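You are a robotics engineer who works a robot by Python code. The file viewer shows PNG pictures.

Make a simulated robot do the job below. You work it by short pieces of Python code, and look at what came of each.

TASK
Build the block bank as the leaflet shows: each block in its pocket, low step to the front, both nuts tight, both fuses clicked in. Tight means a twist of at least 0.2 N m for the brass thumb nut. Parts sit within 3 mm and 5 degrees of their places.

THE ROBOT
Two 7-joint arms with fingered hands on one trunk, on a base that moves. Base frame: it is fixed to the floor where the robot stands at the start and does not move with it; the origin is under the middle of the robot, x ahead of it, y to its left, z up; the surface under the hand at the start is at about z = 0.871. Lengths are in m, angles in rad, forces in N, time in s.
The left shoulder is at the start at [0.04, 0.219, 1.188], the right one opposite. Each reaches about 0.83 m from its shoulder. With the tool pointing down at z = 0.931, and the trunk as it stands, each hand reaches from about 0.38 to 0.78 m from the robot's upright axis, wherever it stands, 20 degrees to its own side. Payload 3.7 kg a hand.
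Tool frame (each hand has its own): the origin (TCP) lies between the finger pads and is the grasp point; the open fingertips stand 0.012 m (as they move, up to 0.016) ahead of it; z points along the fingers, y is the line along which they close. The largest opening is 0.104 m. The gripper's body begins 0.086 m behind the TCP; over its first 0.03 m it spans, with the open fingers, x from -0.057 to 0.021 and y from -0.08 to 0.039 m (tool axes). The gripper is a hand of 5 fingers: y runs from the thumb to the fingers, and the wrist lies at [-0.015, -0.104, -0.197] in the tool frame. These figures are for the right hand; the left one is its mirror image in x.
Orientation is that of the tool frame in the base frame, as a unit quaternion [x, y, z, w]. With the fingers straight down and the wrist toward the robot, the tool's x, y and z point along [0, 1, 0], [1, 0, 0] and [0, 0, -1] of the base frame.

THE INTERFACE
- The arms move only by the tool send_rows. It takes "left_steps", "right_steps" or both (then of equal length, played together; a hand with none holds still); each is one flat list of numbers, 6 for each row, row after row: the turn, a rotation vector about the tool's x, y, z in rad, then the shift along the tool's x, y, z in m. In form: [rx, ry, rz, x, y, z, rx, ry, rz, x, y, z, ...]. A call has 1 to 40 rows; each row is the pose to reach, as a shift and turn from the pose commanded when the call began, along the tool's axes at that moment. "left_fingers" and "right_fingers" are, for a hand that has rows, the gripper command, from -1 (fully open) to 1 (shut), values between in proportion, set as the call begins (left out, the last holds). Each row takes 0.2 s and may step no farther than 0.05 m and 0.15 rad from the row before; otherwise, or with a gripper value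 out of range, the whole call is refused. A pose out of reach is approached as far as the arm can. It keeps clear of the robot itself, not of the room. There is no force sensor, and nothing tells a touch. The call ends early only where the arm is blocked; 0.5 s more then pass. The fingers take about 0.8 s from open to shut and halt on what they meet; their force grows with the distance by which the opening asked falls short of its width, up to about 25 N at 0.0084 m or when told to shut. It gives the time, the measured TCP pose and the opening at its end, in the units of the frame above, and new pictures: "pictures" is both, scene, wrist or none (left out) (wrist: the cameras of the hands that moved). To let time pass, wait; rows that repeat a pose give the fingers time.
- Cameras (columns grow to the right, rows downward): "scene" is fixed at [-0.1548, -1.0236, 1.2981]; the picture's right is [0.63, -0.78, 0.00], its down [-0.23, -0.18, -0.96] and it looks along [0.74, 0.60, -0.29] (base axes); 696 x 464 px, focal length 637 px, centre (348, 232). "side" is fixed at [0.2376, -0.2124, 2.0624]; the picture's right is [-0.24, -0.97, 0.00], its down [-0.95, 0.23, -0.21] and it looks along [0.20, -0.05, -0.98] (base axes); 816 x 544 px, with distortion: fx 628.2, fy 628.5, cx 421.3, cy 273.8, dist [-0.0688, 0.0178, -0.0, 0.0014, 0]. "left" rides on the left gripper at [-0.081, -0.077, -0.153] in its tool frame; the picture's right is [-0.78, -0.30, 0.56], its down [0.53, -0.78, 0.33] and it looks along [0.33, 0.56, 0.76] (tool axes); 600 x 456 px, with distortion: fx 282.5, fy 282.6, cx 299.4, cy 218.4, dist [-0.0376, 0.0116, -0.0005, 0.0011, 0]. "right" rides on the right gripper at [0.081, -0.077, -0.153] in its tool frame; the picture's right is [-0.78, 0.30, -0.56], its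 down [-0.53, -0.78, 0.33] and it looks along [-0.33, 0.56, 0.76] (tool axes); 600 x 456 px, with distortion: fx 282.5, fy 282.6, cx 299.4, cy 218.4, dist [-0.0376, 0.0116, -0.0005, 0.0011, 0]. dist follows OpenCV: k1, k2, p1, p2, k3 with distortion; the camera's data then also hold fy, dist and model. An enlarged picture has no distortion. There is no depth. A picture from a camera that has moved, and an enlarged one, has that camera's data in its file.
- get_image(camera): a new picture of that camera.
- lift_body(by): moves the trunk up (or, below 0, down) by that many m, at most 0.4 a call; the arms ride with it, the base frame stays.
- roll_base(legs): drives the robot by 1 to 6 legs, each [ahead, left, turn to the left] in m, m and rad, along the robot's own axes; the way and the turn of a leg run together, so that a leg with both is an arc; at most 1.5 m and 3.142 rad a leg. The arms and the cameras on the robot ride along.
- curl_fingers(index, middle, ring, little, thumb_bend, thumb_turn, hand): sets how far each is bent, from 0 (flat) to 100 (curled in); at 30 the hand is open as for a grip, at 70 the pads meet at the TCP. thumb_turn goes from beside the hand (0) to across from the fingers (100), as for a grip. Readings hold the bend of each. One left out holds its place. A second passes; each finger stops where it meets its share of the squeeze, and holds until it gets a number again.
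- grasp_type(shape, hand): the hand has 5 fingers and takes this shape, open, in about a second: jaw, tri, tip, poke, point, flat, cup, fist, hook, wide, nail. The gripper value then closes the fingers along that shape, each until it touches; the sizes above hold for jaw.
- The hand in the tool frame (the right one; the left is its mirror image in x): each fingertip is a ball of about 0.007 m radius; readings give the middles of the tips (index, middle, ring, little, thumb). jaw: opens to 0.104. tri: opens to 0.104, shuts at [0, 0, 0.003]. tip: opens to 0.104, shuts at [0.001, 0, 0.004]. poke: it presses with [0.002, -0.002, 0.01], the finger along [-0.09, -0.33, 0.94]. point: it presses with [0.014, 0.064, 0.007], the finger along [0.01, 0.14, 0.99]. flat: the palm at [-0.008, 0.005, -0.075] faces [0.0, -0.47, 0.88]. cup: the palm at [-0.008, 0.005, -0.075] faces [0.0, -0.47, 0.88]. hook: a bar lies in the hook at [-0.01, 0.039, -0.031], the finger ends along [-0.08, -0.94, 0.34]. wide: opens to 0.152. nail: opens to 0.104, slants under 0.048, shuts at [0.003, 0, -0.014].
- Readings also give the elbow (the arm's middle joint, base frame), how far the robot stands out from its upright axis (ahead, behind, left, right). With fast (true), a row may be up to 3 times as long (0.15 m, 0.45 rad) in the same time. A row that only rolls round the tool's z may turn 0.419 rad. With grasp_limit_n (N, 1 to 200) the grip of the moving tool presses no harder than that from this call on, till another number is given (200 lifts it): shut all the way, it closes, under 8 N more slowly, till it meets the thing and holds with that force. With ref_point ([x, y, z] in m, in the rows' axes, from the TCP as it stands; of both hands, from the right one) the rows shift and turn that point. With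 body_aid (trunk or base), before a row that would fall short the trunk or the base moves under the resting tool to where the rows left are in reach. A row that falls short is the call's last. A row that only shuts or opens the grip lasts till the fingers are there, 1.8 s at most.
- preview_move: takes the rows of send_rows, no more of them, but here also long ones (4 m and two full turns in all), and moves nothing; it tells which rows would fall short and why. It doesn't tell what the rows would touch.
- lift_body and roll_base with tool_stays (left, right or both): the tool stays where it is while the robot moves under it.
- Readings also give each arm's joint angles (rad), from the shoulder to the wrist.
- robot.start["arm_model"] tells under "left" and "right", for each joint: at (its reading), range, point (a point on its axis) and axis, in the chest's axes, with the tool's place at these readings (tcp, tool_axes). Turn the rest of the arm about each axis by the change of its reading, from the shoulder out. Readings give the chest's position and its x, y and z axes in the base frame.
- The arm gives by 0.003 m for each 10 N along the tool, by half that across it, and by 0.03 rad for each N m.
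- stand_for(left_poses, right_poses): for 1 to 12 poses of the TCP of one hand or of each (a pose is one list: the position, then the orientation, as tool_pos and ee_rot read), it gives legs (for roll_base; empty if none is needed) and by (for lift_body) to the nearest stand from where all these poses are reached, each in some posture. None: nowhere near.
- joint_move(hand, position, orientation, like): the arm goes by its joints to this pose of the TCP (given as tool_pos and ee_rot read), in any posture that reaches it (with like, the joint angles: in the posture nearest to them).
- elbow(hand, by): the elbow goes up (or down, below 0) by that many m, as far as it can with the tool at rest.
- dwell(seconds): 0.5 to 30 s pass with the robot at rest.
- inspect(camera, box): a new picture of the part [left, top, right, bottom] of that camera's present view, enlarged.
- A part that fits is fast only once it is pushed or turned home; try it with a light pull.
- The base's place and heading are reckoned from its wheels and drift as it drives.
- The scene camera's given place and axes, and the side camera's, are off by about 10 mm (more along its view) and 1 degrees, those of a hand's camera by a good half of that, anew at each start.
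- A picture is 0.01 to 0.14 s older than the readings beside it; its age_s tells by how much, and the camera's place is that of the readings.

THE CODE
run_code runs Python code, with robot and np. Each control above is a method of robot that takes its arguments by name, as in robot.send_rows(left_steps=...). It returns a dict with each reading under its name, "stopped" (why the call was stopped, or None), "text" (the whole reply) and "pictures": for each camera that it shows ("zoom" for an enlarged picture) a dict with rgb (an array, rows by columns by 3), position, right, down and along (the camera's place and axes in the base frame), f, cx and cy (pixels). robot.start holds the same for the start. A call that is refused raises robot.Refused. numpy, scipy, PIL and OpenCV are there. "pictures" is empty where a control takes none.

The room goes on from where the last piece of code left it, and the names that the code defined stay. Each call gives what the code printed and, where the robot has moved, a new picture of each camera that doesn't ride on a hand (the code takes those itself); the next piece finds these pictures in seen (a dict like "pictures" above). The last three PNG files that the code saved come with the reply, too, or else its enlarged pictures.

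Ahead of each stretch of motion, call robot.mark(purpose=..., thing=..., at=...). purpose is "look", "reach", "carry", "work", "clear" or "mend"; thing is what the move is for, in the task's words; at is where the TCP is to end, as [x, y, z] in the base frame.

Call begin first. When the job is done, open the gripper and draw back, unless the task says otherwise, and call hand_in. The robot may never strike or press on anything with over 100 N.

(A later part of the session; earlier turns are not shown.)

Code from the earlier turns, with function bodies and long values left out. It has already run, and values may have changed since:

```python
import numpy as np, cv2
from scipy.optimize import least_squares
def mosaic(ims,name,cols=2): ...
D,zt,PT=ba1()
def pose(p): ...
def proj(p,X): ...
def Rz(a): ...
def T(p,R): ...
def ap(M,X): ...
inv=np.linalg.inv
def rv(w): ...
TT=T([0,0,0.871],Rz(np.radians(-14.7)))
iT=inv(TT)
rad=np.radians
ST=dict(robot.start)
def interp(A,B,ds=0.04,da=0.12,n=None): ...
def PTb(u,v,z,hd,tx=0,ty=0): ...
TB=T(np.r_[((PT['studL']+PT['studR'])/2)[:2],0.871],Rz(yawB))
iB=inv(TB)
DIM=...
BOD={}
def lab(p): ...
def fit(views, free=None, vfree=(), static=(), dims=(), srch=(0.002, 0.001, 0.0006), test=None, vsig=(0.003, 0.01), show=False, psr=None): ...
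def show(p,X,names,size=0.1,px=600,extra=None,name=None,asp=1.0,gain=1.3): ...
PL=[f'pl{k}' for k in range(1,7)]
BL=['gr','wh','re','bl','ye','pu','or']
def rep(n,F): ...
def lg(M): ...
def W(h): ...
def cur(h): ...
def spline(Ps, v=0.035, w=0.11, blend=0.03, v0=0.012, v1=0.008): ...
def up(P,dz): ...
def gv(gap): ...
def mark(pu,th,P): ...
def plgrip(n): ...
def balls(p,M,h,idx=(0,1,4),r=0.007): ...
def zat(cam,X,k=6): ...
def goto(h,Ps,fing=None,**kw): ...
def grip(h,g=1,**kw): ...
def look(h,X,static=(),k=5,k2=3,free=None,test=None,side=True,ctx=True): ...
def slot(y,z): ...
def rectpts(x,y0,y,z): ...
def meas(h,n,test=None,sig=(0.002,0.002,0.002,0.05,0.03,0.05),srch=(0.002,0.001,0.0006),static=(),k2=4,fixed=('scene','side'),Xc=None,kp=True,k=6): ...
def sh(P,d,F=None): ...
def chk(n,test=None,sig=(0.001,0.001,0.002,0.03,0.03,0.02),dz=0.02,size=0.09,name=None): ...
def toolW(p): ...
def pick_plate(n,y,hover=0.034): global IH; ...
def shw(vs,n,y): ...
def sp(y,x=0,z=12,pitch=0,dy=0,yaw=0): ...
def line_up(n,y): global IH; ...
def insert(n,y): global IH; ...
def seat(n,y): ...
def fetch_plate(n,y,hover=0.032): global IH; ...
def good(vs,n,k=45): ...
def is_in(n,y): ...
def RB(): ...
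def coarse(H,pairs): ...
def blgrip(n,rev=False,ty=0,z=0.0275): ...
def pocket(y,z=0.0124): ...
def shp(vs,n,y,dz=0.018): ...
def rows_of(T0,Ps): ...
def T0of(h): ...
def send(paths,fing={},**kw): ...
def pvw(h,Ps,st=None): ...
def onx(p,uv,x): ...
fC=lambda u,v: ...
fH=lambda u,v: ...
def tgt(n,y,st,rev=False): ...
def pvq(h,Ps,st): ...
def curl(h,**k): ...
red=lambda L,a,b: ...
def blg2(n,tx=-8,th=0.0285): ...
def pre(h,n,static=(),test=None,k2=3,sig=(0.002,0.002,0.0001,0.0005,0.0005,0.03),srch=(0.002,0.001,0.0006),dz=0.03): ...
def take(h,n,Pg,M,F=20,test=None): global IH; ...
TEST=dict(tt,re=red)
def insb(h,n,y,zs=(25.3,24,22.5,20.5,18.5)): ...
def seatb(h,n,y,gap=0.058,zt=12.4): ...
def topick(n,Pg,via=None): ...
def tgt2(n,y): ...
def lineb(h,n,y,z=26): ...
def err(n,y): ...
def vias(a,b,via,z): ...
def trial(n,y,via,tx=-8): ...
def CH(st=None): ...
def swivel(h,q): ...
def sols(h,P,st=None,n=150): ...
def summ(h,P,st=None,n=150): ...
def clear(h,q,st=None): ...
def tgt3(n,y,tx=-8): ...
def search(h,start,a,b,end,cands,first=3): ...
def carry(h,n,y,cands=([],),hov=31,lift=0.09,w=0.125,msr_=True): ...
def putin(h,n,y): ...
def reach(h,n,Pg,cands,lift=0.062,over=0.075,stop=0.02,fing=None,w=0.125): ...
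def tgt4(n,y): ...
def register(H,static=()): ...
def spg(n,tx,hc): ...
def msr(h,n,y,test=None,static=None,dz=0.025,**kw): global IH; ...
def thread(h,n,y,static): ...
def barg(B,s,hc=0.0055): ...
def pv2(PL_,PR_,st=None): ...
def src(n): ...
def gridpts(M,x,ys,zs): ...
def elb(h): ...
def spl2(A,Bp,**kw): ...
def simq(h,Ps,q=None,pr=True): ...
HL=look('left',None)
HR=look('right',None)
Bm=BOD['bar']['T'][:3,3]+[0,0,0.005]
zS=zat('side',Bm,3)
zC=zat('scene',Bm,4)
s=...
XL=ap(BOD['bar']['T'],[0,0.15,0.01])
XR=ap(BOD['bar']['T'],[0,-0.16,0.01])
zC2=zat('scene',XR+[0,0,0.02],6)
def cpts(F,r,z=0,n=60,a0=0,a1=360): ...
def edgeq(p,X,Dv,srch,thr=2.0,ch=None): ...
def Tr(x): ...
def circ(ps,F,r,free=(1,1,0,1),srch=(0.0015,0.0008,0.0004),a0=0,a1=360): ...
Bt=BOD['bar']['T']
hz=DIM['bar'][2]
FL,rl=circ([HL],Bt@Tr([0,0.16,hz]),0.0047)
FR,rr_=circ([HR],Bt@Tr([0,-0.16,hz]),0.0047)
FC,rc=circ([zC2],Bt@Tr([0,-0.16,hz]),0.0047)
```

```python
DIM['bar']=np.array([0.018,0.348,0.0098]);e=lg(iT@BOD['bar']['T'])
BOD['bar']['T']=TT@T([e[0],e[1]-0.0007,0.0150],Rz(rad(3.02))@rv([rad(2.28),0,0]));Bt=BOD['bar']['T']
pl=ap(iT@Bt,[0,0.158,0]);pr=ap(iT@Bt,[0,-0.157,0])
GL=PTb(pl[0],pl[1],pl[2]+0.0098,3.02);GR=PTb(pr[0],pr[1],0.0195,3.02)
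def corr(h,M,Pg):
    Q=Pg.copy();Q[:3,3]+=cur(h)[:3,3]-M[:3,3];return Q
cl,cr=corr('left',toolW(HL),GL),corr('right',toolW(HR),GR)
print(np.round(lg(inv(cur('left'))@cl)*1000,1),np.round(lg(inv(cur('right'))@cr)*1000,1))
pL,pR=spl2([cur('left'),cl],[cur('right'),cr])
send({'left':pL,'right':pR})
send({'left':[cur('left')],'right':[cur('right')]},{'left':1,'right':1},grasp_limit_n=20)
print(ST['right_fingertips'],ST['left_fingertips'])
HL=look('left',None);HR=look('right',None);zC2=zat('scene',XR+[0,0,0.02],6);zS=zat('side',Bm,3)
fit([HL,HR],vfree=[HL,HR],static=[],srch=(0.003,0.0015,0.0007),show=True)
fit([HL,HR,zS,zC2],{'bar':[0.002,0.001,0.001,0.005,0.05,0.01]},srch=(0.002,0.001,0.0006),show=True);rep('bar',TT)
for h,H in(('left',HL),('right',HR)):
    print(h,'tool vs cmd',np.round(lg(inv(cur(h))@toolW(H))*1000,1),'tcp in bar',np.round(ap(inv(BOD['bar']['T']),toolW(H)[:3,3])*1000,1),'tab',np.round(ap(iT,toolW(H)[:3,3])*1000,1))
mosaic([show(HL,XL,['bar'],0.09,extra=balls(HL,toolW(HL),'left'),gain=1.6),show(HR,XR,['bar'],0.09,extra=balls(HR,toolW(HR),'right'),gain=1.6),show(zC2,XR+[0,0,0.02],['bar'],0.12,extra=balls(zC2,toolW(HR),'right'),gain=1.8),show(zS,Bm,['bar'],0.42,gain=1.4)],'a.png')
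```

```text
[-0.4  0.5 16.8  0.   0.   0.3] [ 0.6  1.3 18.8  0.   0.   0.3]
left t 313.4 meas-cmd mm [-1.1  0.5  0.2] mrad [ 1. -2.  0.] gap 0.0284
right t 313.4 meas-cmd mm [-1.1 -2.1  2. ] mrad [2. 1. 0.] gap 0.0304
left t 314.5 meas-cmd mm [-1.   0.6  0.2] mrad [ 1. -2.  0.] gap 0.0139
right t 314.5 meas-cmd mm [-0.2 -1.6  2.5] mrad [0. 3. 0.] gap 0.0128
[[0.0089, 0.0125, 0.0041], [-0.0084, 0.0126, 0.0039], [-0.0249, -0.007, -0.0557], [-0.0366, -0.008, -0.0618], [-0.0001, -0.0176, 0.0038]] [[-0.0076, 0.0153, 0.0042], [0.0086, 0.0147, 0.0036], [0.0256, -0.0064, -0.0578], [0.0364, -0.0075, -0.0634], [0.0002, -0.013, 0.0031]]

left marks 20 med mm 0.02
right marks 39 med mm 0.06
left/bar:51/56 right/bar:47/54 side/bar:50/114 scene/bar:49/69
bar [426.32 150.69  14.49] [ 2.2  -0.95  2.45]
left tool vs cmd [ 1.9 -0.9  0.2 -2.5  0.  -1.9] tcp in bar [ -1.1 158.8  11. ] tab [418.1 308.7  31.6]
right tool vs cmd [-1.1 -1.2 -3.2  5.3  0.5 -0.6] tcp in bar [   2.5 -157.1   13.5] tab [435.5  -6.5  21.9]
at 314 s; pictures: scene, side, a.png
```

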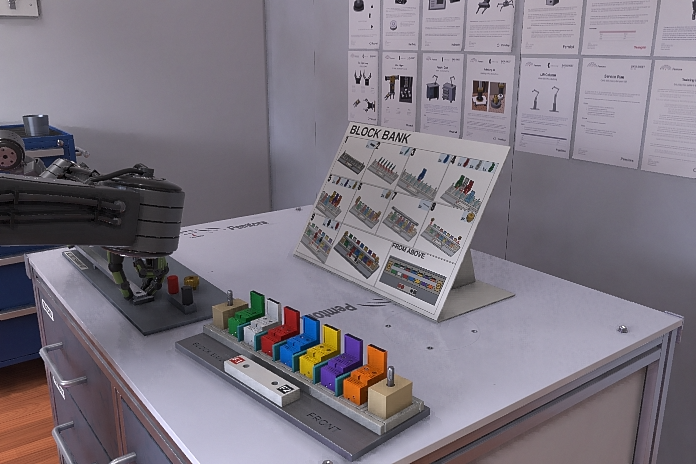

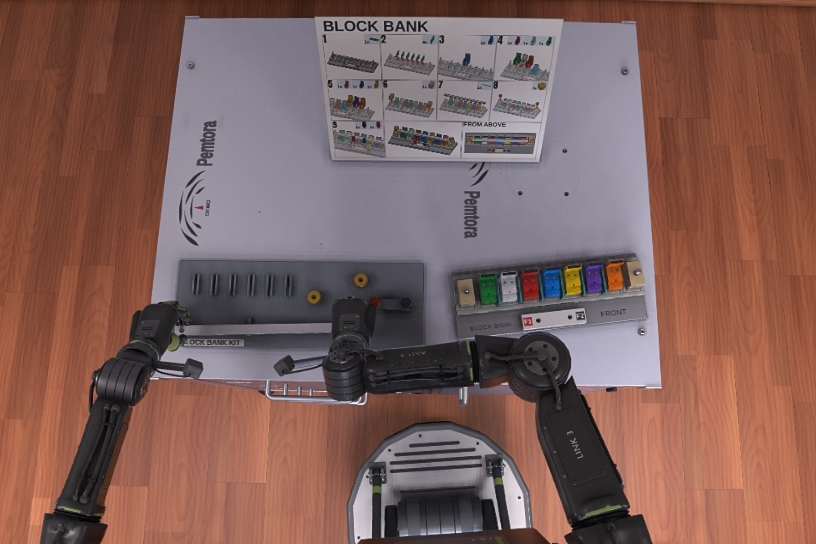

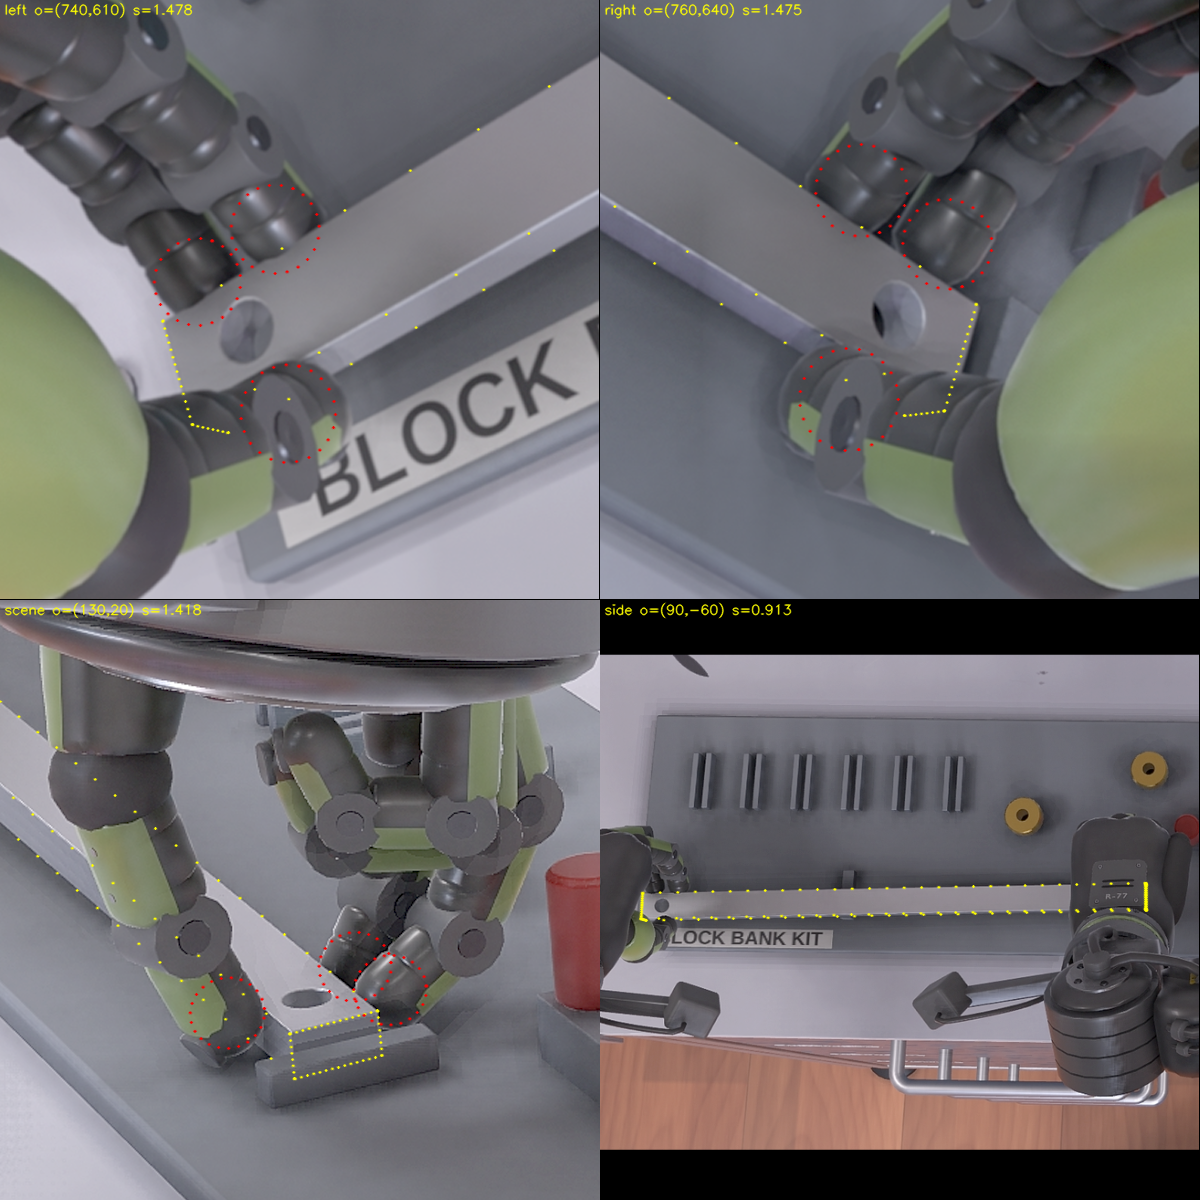

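```python
Bt=BOD['bar']['T'];piv=Bt@Tr([0,0.1915-0.1507,0])
Dm=piv@T([0,0,0],rv([-0.0021/0.118,0,0]))@inv(piv)
cl=cur('left');cr=cur('right');cr2=sh(cr,(-1.8,0,2.6),TT)
mark('mend','bar',cr2)
send({'left':[cl,cl,interp(cl,Dm@cl,n=2)[0],Dm@cl],'right':[cr2]*4},{'right':gv(0.023)})
zC2=zat('scene',XR+[0,0,0.02],6);HR=look('right',None);HL=look('left',None)
fit([HL,HR],vfree=[HL,HR],static=[],srch=(0.003,0.0015,0.0007),show=True)
BOD['bar']['T']=Dm@Bt
fit([HL,HR,zC2],{'bar':[0.002,0.0005,0.001,0.01,0.05,0.01]},srch=(0.002,0.001,0.0006),show=True);rep('bar',TT)
for h,H in(('left',HL),('right',HR)):
    print(h,'tool vs cmd',np.round(lg(inv(cur(h))@toolW(H))*1000,1),'tcp in bar',np.round(ap(inv(BOD['bar']['T']),toolW(H)[:3,3])*1000,1),'tab',np.round(ap(iT,toolW(H)[:3,3])*1000,1))
mosaic([show(HL,XL,['bar'],0.09,extra=balls(HL,toolW(HL),'left'),gain=1.6),show(HR,XR,['bar'],0.09,extra=balls(HR,toolW(HR),'right'),gain=1.6),show(zC2,XR+[0,0,0.01],['bar'],0.08,extra=balls(zC2,toolW(HR),'right'),gain=1.8)],'a.png',3)
```

```text
left t 315.7 meas-cmd mm [ 0.6 -0.5 -0.2] mrad [ 3. -5.  3.] gap 0.0128
right t 315.7 meas-cmd mm [ 1.4 -1.5  0.4] mrad [2. 1. 0.] gap 0.0215

left marks 20 med mm 0.02
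right marks 39 med mm 0.06
left/bar:46/53 right/bar:54/55 scene/bar:43/79
bar [425.05 151.03  15.58] [ 0.87 -0.27  1.62]
left tool vs cmd [ 1.8 -0.1  0.5 -3.   3.8 -2.9] tcp in bar [ -1.6 158.3  11.2] tab [419.  309.   29.2]
right tool vs cmd [-1.6 -1.1 -1.7  3.8 -0.3 -0.1] tcp in bar [   4.3 -158.1    9.8] tab [433.7  -7.   23. ]
at 316 s; pictures: scene, side, a.png
```

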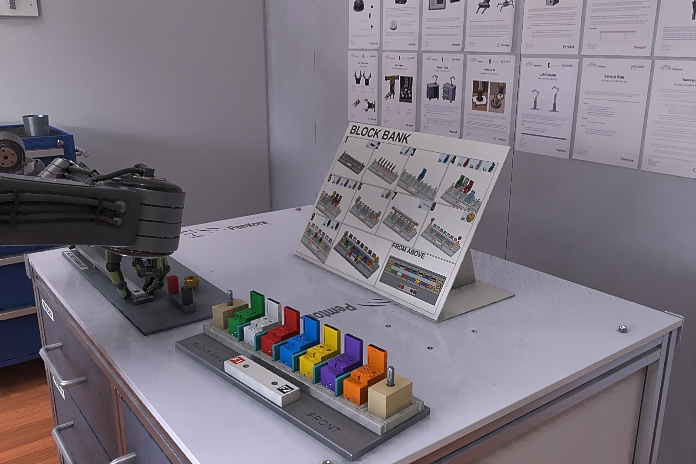

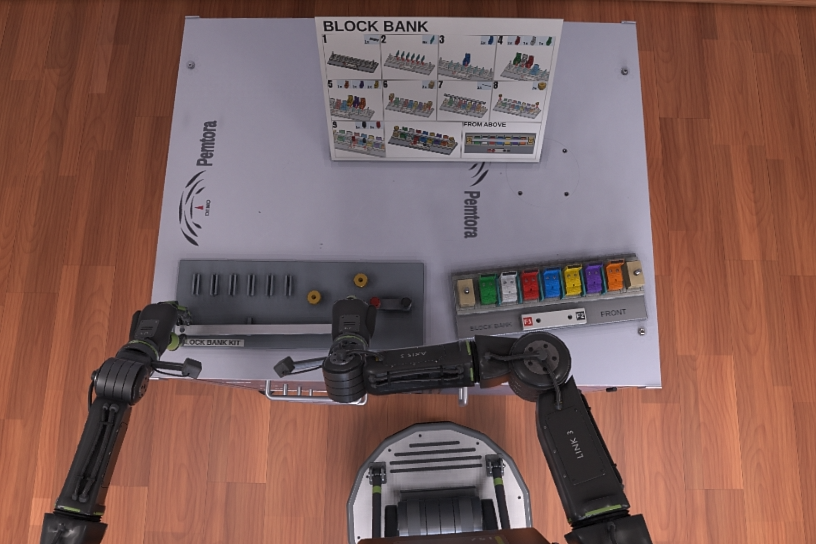

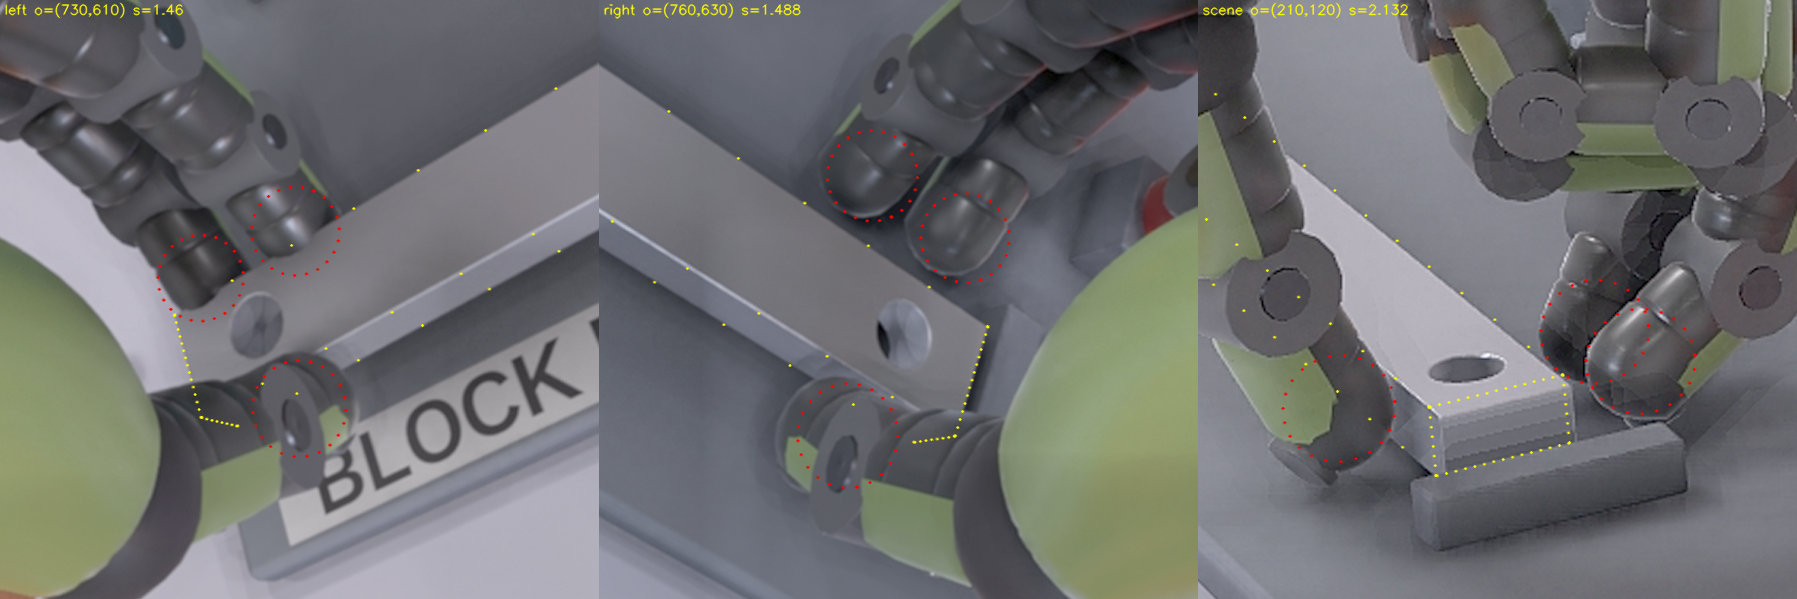

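```python
mark('reach','bar',cur('right'))
grip('right',1,grasp_limit_n=20)
zC2=zat('scene',XR+[0,0,0.02],6);HR=look('right',None);HL=look('left',None)
fit([HL,HR],vfree=[HL,HR],static=[],srch=(0.003,0.0015,0.0007),show=True)
BOD['bar']['T']=BOD['bar']['T']@Tr([0,0.158,0])@T([0,0,0],Rz(0.003/0.316))@Tr([0,-0.158,0])
fit([HL,HR,zC2],{'bar':[0.002,0.0005,0.001,0.01,0.05,0.01]},srch=(0.003,0.002,0.001,0.0006),show=True);rep('bar',TT)
for h,H in(('left',HL),('right',HR)):
    print(h,'tool vs cmd',np.round(lg(inv(cur(h))@toolW(H))*1000,1),'tcp in bar',np.round(ap(inv(BOD['bar']['T']),toolW(H)[:3,3])*1000,1),'tab',np.round(ap(iT,toolW(H)[:3,3])*1000,1))
mosaic([show(HL,XL,['bar'],0.09,extra=balls(HL,toolW(HL),'left'),gain=1.6),show(HR,XR,['bar'],0.09,extra=balls(HR,toolW(HR),'right'),gain=1.6),show(zC2,XR+[0,0,0.01],['bar'],0.08,extra=balls(zC2,toolW(HR),'right'),gain=1.8)],'a.png',3)
B0=BOD['bar']['T'].copy();GH={h:inv(B0)@cur(h) for h in('left','right')}
def barpath(Bs,**kw):
    S=spline(Bs,**kw);return [B@GH['left'] for B in S],[B@GH['right'] for B in S],S
e=lg(iT@B0);B1=TT@T([e[0],e[1],0.104],Rz(rad(2.5)))
pL,pR,S=barpath([B0,B1,sp(0,0,104),sp(0,0,80)],v=0.034,blend=0.05)
print(len(S));pv2(pL,pR)
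for B in S: print(np.round(ap(iB,B[:3,3])*1000),np.round(ap(iT,ap(B,[0,-0.174,0]))*1000))
```

```text
right t 316.6 meas-cmd mm [ 1.1 -1.3  0.4] mrad [2. 1. 0.] gap 0.0141

left marks 20 med mm 0.03
right marks 40 med mm 0.09
left/bar:45/54 right/bar:54/55 scene/bar:45/86
bar [425.92 150.82  15.77] [0.89 0.25 2.05]
left tool vs cmd [ 1.9 -0.2  0.6 -3.   4.3 -2.7] tcp in bar [ -1.4 158.6  10.8] tab [418.9 309.1  29. ]
right tool vs cmd [-1.4 -1.5 -1.8  5.1 -0.7 -0.5] tcp in bar [   1.8 -157.7    9.8] tab [433.4  -6.8  23.2]
22
['every row is in reach']
[-25. 540.  31.] [432. -23.  29.]
[-25. 540.  54.] [433. -23.  52.]
[-25. 539.  84.] [433. -23.  83.]
[-24. 518. 104.] [438. -45. 104.]
[-23. 485. 104.] [444. -77. 104.]
[-21. 452. 104.] [ 451. -109.  104.]
[-20. 420. 104.] [ 458. -141.  104.]
[-18. 387. 104.] [ 464. -173.  104.]
[-17. 354. 104.] [ 471. -206.  104.]
[-15. 321. 104.] [ 477. -238.  104.]
[-14. 289. 104.] [ 484. -270.  104.]
[-12. 256. 104.] [ 491. -302.  104.]
[-11. 223. 104.] [ 497. -334.  104.]
[ -9. 191. 104.] [ 504. -367.  104.]
[ -7. 158. 104.] [ 510. -399.  104.]
[ -6. 125. 104.] [ 517. -431.  104.]
[ -4.  92. 104.] [ 523. -463.  104.]
[ -3.  60. 104.] [ 530. -495.  104.]
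[ -2.  33. 104.] [ 535. -521.  104.]
[ -1.  12. 102.] [ 540. -542.  102.]
[-0.  1. 90.] [ 542. -553.   90.]
[-0.  0. 80.] [ 542. -554.   80.]
at 317 s; pictures: scene, side, a.png
```

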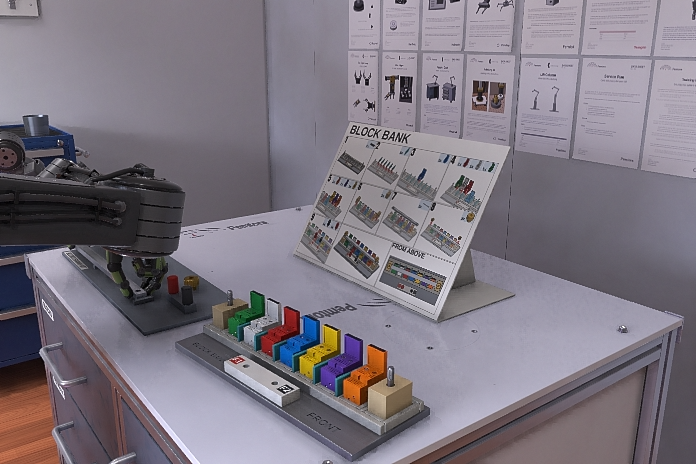

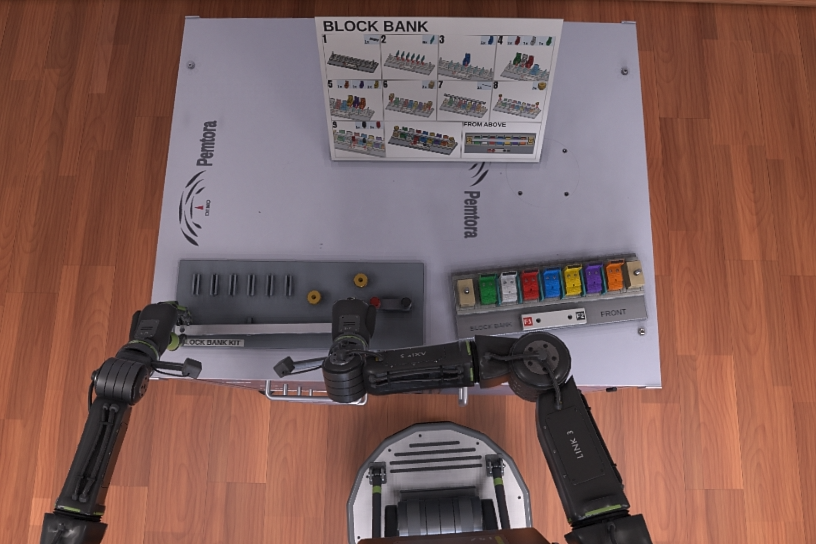

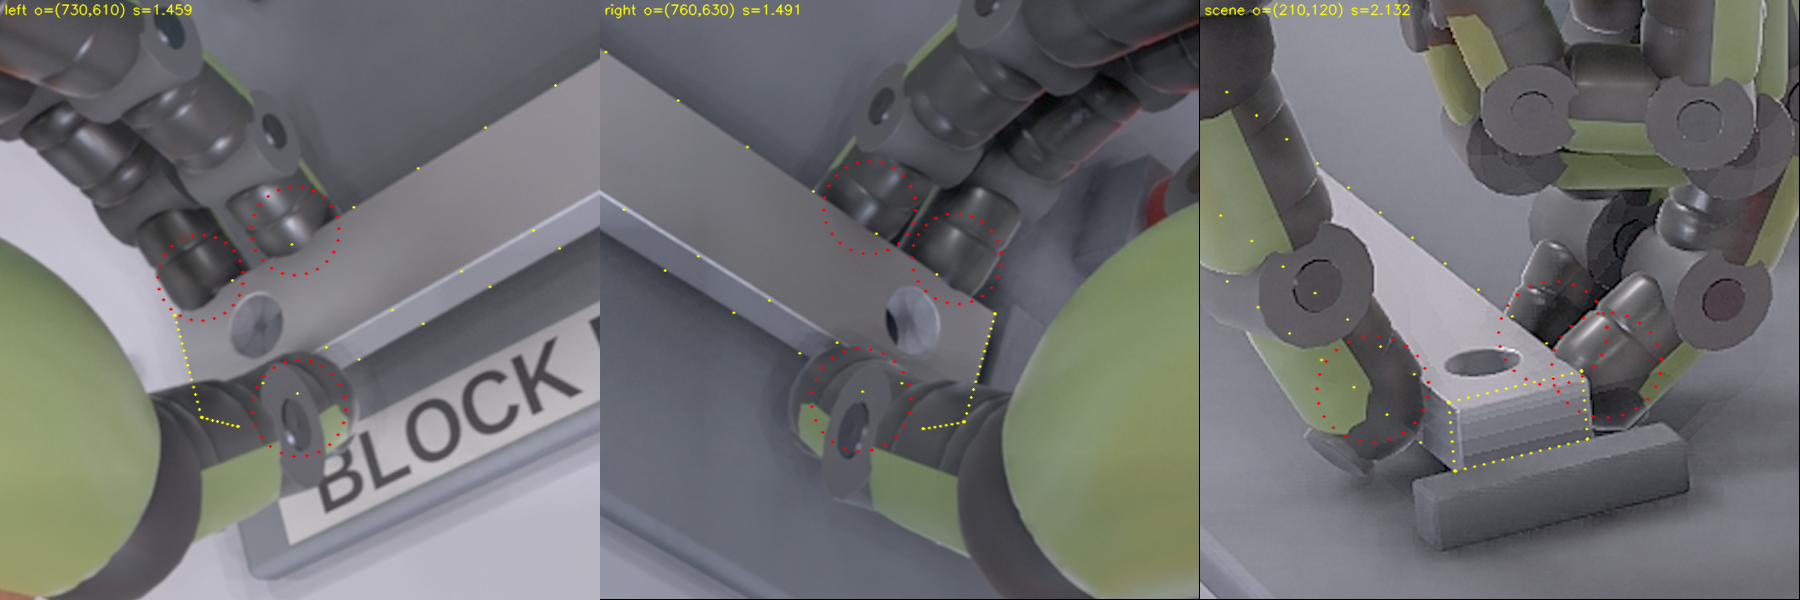

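```python
pL,pR,S=barpath([B0,B1],v=0.026,v0=0.006,v1=0.012)
mark('carry','bar',sp(0,0,55)@GH['right'])
send({'left':pL,'right':pR})
def barmeas(fixed=(),static=(),sig=(0.002,0.001,0.001,0.01,0.05,0.01)):
    global HL,HR
    BOD['bar']['T']=cur('right')@inv(GH['right'])
    HR=look('right',None);HL=look('left',None)
    fit([HL,HR],vfree=[HL,HR],static=static,srch=(0.003,0.0015,0.0007),show=True,test=TEST)
    fit([HL,HR]+list(fixed),{'bar':list(sig)},srch=(0.003,0.002,0.001,0.0006),show=True);rep('bar',TB)
    for h,H in(('left',HL),('right',HR)):
        print(h,'tool vs cmd',np.round(lg(inv(cur(h))@toolW(H))*1000,1),'tcp in bar',np.round(ap(inv(BOD['bar']['T']),toolW(H)[:3,3])*1000,1))
barmeas()
XL=ap(BOD['bar']['T'],[0,0.155,0.01]);XR=ap(BOD['bar']['T'],[0,-0.155,0.01])
mosaic([show(HL,XL,['bar'],0.09,extra=balls(HL,toolW(HL),'left'),gain=1.6),show(HR,XR,['bar'],0.09,extra=balls(HR,toolW(HR),'right'),gain=1.6)],'a.png',2)
print(elb('right'),elb('left'))
```

```text
left t 318.1 meas-cmd mm [ 0.3 -0.6 -0.7] mrad [-2. -4. -4.] gap 0.0125
right t 318.1 meas-cmd mm [-0.7 -2.7  0.3] mrad [4. 4. 1.] gap 0.0121

left marks 21 med mm 0.03
right marks 65 med mm 0.07
left/bar:52/54 right/bar:51/53
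bar [-25.98 539.74 102.92] [-0.12  3.05 -4.5 ]
left tool vs cmd [ 1.7 -1.4  1.6 -0.4 -0.2  3.5] tcp in bar [ -1.9 158.3  11.1]
right tool vs cmd [-1.8 -1.2 -0.5  5.4  2.2 -0.2] tcp in bar [   1.2 -158.1    9.4]
[ 0.357 -0.32   0.298] [0.018 0.341 0.304]
at 318 s; pictures: scene, side, a.png
```

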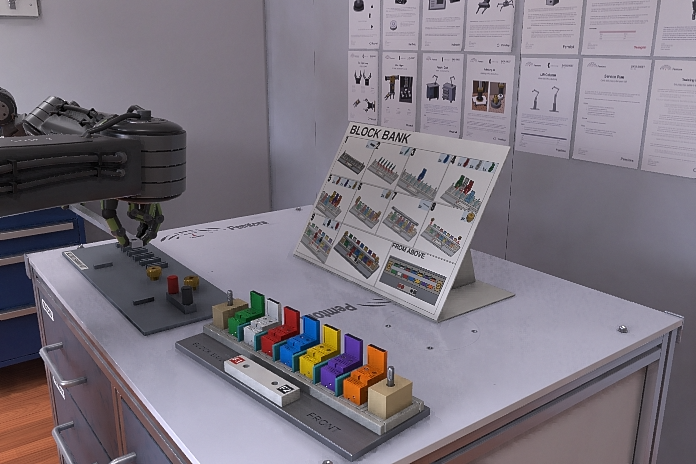

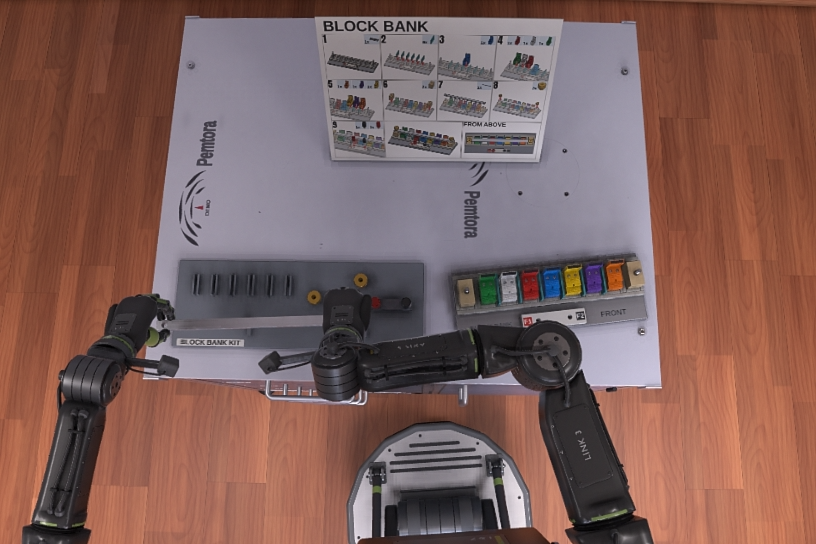

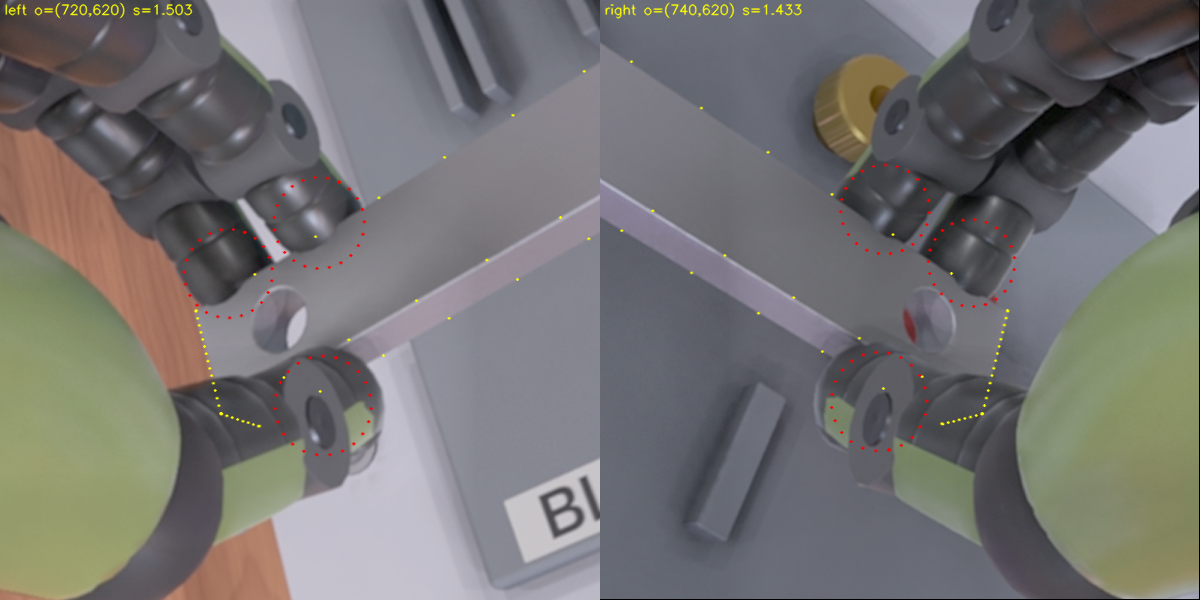

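```python
B0=BOD['bar']['T'].copy();GH={h:inv(B0)@cur(h) for h in('left','right')}
pL,pR,S=barpath([B0,sp(0,0,104,pitch=1),sp(0,0,80,pitch=1)],v=0.028,blend=0.05,v0=0.008,v1=0.005)
print(len(S))
if pv2(pL,pR):
    send({'left':pL,'right':pR})
    barmeas(static=PL+BL+['spA','spB'])
    XL=ap(BOD['bar']['T'],[0,0.155,0.0]);XR=ap(BOD['bar']['T'],[0,-0.155,0.0])
    zCR=zat('scene',XR);zCL=zat('scene',XL)
    mosaic([show(HL,XL,['bar'],0.09,gain=1.6),show(HR,XR,['bar'],0.09,gain=1.6),show(zCL,XL,['bar'],0.09,gain=1.6),show(zCR,XR,['bar'],0.09,gain=1.6)],'a.png',2)
    print(elb('right'),elb('left'))
```

```text
23
['every row is in reach']
left t 324.0 meas-cmd mm [ 0.4 -0.8 -0.9] mrad [ 4. -4. -6.] gap 0.0126
right t 324.0 meas-cmd mm [-0.3 -0.8 -1.3] mrad [ 6. -2.  4.] gap 0.0121
left/pl3:18/18 left/pl4:29/31 left/pl5:32/34 left/pl6:27/32 left/gr:100/110 left/wh:85/107 left/re:52/65 left/bl:103/108 left/ye:21/32 left/spB:44/66 right/pl1:27/29 right/pl2:29/31 right/pl3:46/51 right/pl4:9/9 right/re:2/2 right/bl:105/107 right/ye:106/110 right/pu:108/109 right/or:101/113 right/spA:54/68
left marks 61 med mm 0.1
right marks 11 med mm 0.02
left/bar:51/52 right/bar:52/54
bar [ 1.23 -0.16 79.6 ] [ 0.24  1.31 -0.07]
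left tool vs cmd [ 1.4  0.2  1.4 -2.8  3.8  4.2] tcp in bar [ -1.8 158.2  11.2]
right tool vs cmd [-1.7 -0.3  0.3  0.8  6.2 -4.3] tcp in bar [   1.1 -157.8    9.6]
[ 0.175 -0.707  0.3  ] [0.314 0.057 0.209]
at 324 s; pictures: scene, side, a.png
```

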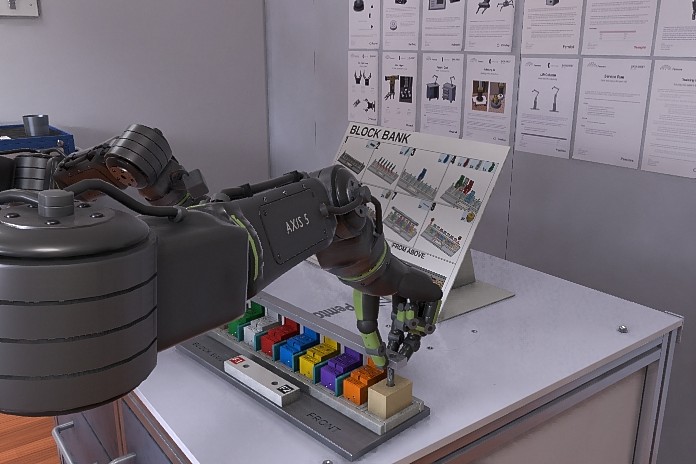

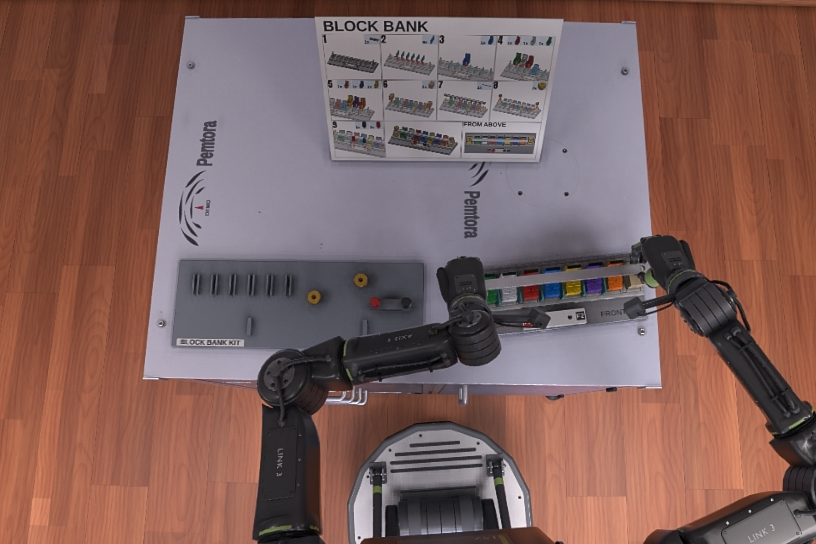

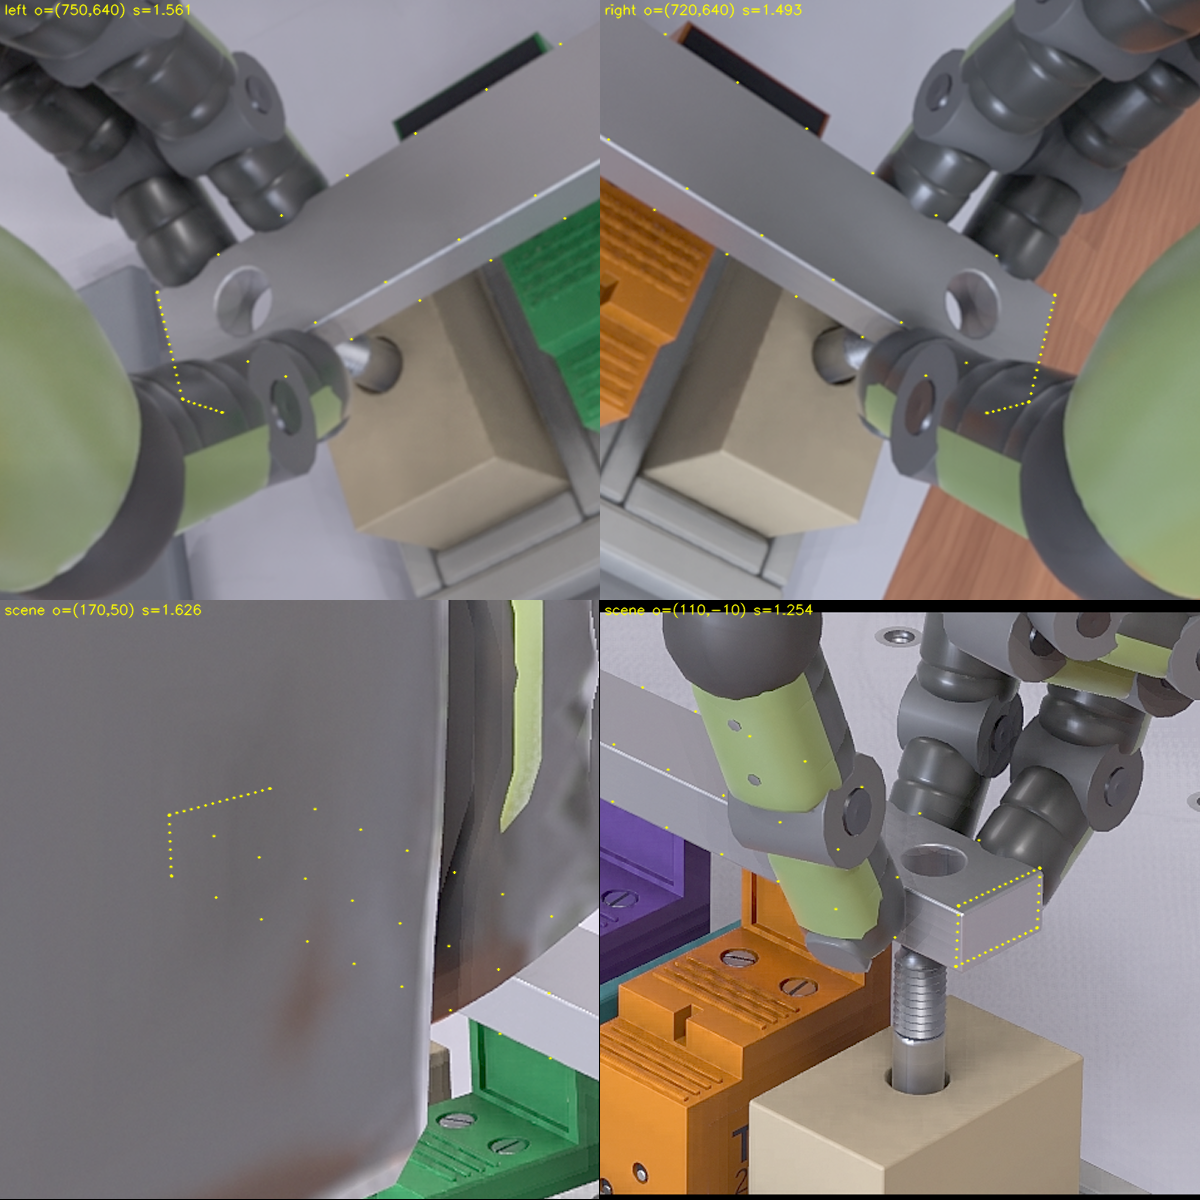

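```python
zS=zat('side',ap(TB,[0,0,0.085]),3)
fit([HL,HR,zCR,zS],{'bar':[0.002,0.001,0.001,0.01,0.05,0.01]},srch=(0.001,0.0006),show=True);rep('bar',TB)
Bt=BOD['bar']['T'];hz=DIM['bar'][2]
FL,rl=circ([HL],Bt@Tr([0,0.16,hz]),0.0047);FR,rr_=circ([HR,zCR],Bt@Tr([0,-0.16,hz]),0.0047,free=(1,1,1,1))
print('holes',np.round(ap(iB,FL[:3,3])*1000,2),np.round(ap(iB,FR[:3,3])*1000,2))
def cyl(p,F,r,z0,z1,n=12):
    o,R=pose(p);oo=ap(inv(F),o);d=np.hypot(oo[0],oo[1]);a=np.arctan2(oo[1],oo[0]);b=np.arccos(r/d);X=[]
    for s in(1,-1): X+=[[r*np.cos(a+s*b),r*np.sin(a+s*b),z] for z in np.linspace(z0,z1,n)]
    return ap(F,np.array(X)),np.tile(F[:3,2],(2*n,1))
def studpts(p,y): return np.r_[cyl(p,sp(y,0,0),0.004,0.052,0.072)[0],cpts(sp(y,0,0),0.0025,0.074,16)[0]]
XL=ap(TB,[0,0.16,0.073]);XR=ap(TB,[0,-0.16,0.073])
mosaic([show(HL,XL,['spB'],0.06,gain=1.6,extra=np.r_[studpts(HL,0.16),cpts(FL,rl,n=24)[0]]),show(HR,XR,['spA'],0.06,gain=1.6,extra=np.r_[studpts(HR,-0.16),cpts(FR,rr_,n=24)[0]]),show(zCR,XR,['spA'],0.06,gain=1.6,extra=np.r_[studpts(zCR,-0.16),cpts(FR,rr_,n=24)[0]])],'a.png',3)
```

```text
left/bar:46/51 right/bar:52/54 scene/bar:48/49 side/bar:38/112
bar [ 1.45 -0.53 79.45] [ 0.47 -0.24  0.06]
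circ [-0.37  0.17  0.    0.16] r 4.86 in 55 57
circ [-0.34 -0.34 -0.1   0.11] r 4.81 in 107 120
holes [  0.86 159.55  90.56] [   1.23 -160.95   87.84]
at 324 s; pictures: a.png
```

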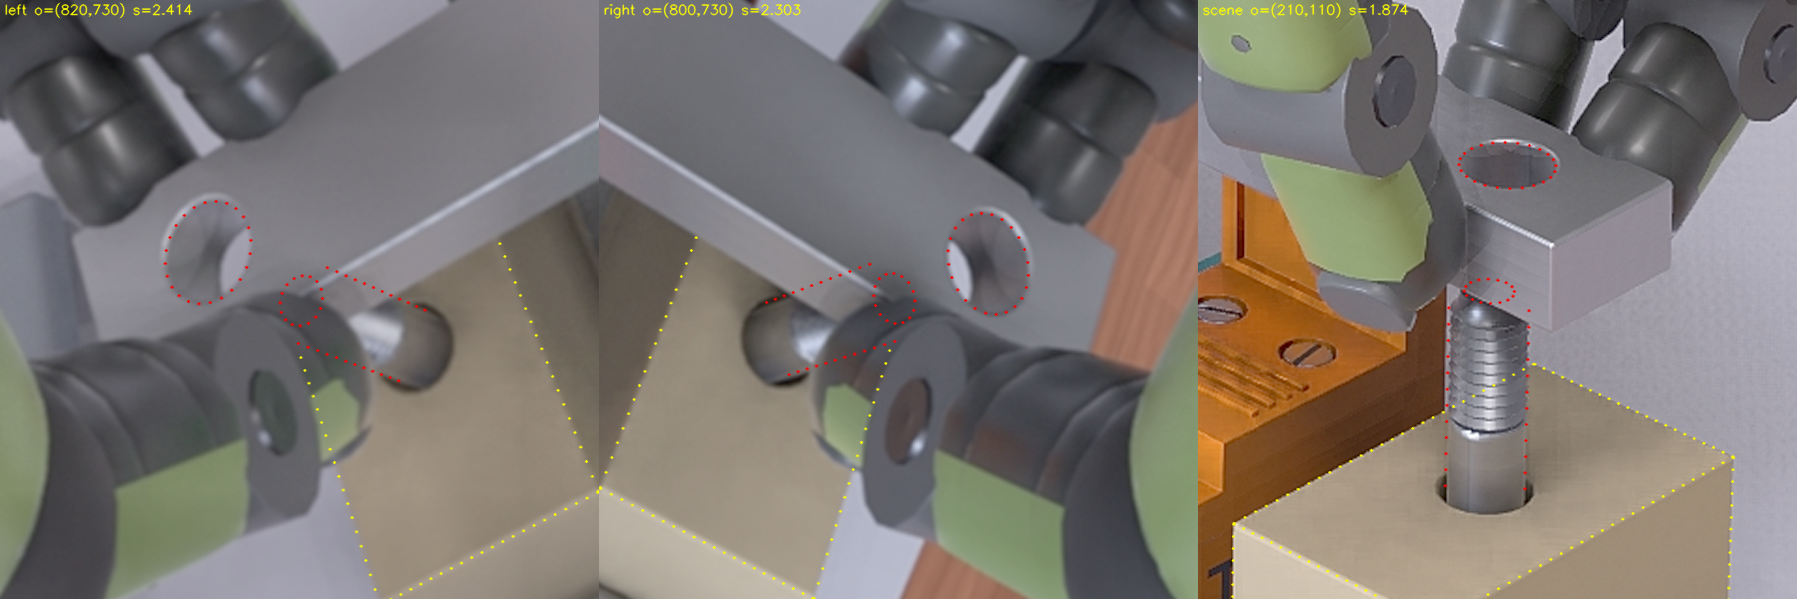

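```python
cl,cr=cur('left'),cur('right')
def both(dl,dr): return sh(cl,dl),sh(cr,dr)
steps=[both((-0.7,0.5,-3.5),(-0.9,0.5,-2.0)),both((-0.9,0.7,-6.5),(-1.2,0.7,-4.3)),both((-0.9,0.7,-10),(-1.2,0.7,-7.5)),both((-0.9,0.7,-13),(-1.2,0.7,-10.5))]
send({'left':[s[0] for s in steps],'right':[s[1] for s in steps]})
GH['right']=inv(sp(0,0,67.5))@cur('right')
barmeas(static=PL+BL+['spA','spB'])
zCR=zat('scene',XR)
XL=ap(TB,[0,0.16,0.068]);XR=ap(TB,[0,-0.16,0.068])
mosaic([show(HL,XL,['bar'],0.06,gain=1.6,extra=studpts(HL,0.16)),show(HR,XR,['bar'],0.06,gain=1.6,extra=studpts(HR,-0.16)),show(zCR,XR,['bar'],0.06,gain=1.6,extra=studpts(zCR,-0.16))],'a.png',3)
```

```text
left t 325.3 meas-cmd mm [ 0.7 -0.2 -0.1] mrad [ 4. -4. -6.] gap 0.0126
right t 325.3 meas-cmd mm [ 0.  -1.2 -1.1] mrad [ 6. -2.  4.] gap 0.0121
left/pl3:15/15 left/pl4:26/28 left/pl5:30/32 left/pl6:26/29 left/gr:120/137 left/wh:93/126 left/re:69/82 left/bl:116/133 left/ye:25/45 left/spB:37/56 right/pl1:24/26 right/pl2:26/28 right/pl3:43/46 right/pl4:9/9 right/re:12/12 right/bl:118/132 right/ye:110/135 right/pu:113/126 right/or:116/135 right/spA:44/59
left marks 60 med mm 0.09
right marks 11 med mm 0.02
left/bar:51/52 right/bar:50/54
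bar [ 0.26 -0.14 67.86] [-0.01 -2.32  0.06]
left tool vs cmd [ 1.2 -0.4  1.1 -2.6  3.9  4.3] tcp in bar [ -1.2 158.6  11. ]
right tool vs cmd [-2.  -0.3  0.2  1.2  5.5 -4.8] tcp in bar [   1.1 -157.5   10.2]
at 325 s; pictures: scene, side, a.png
```

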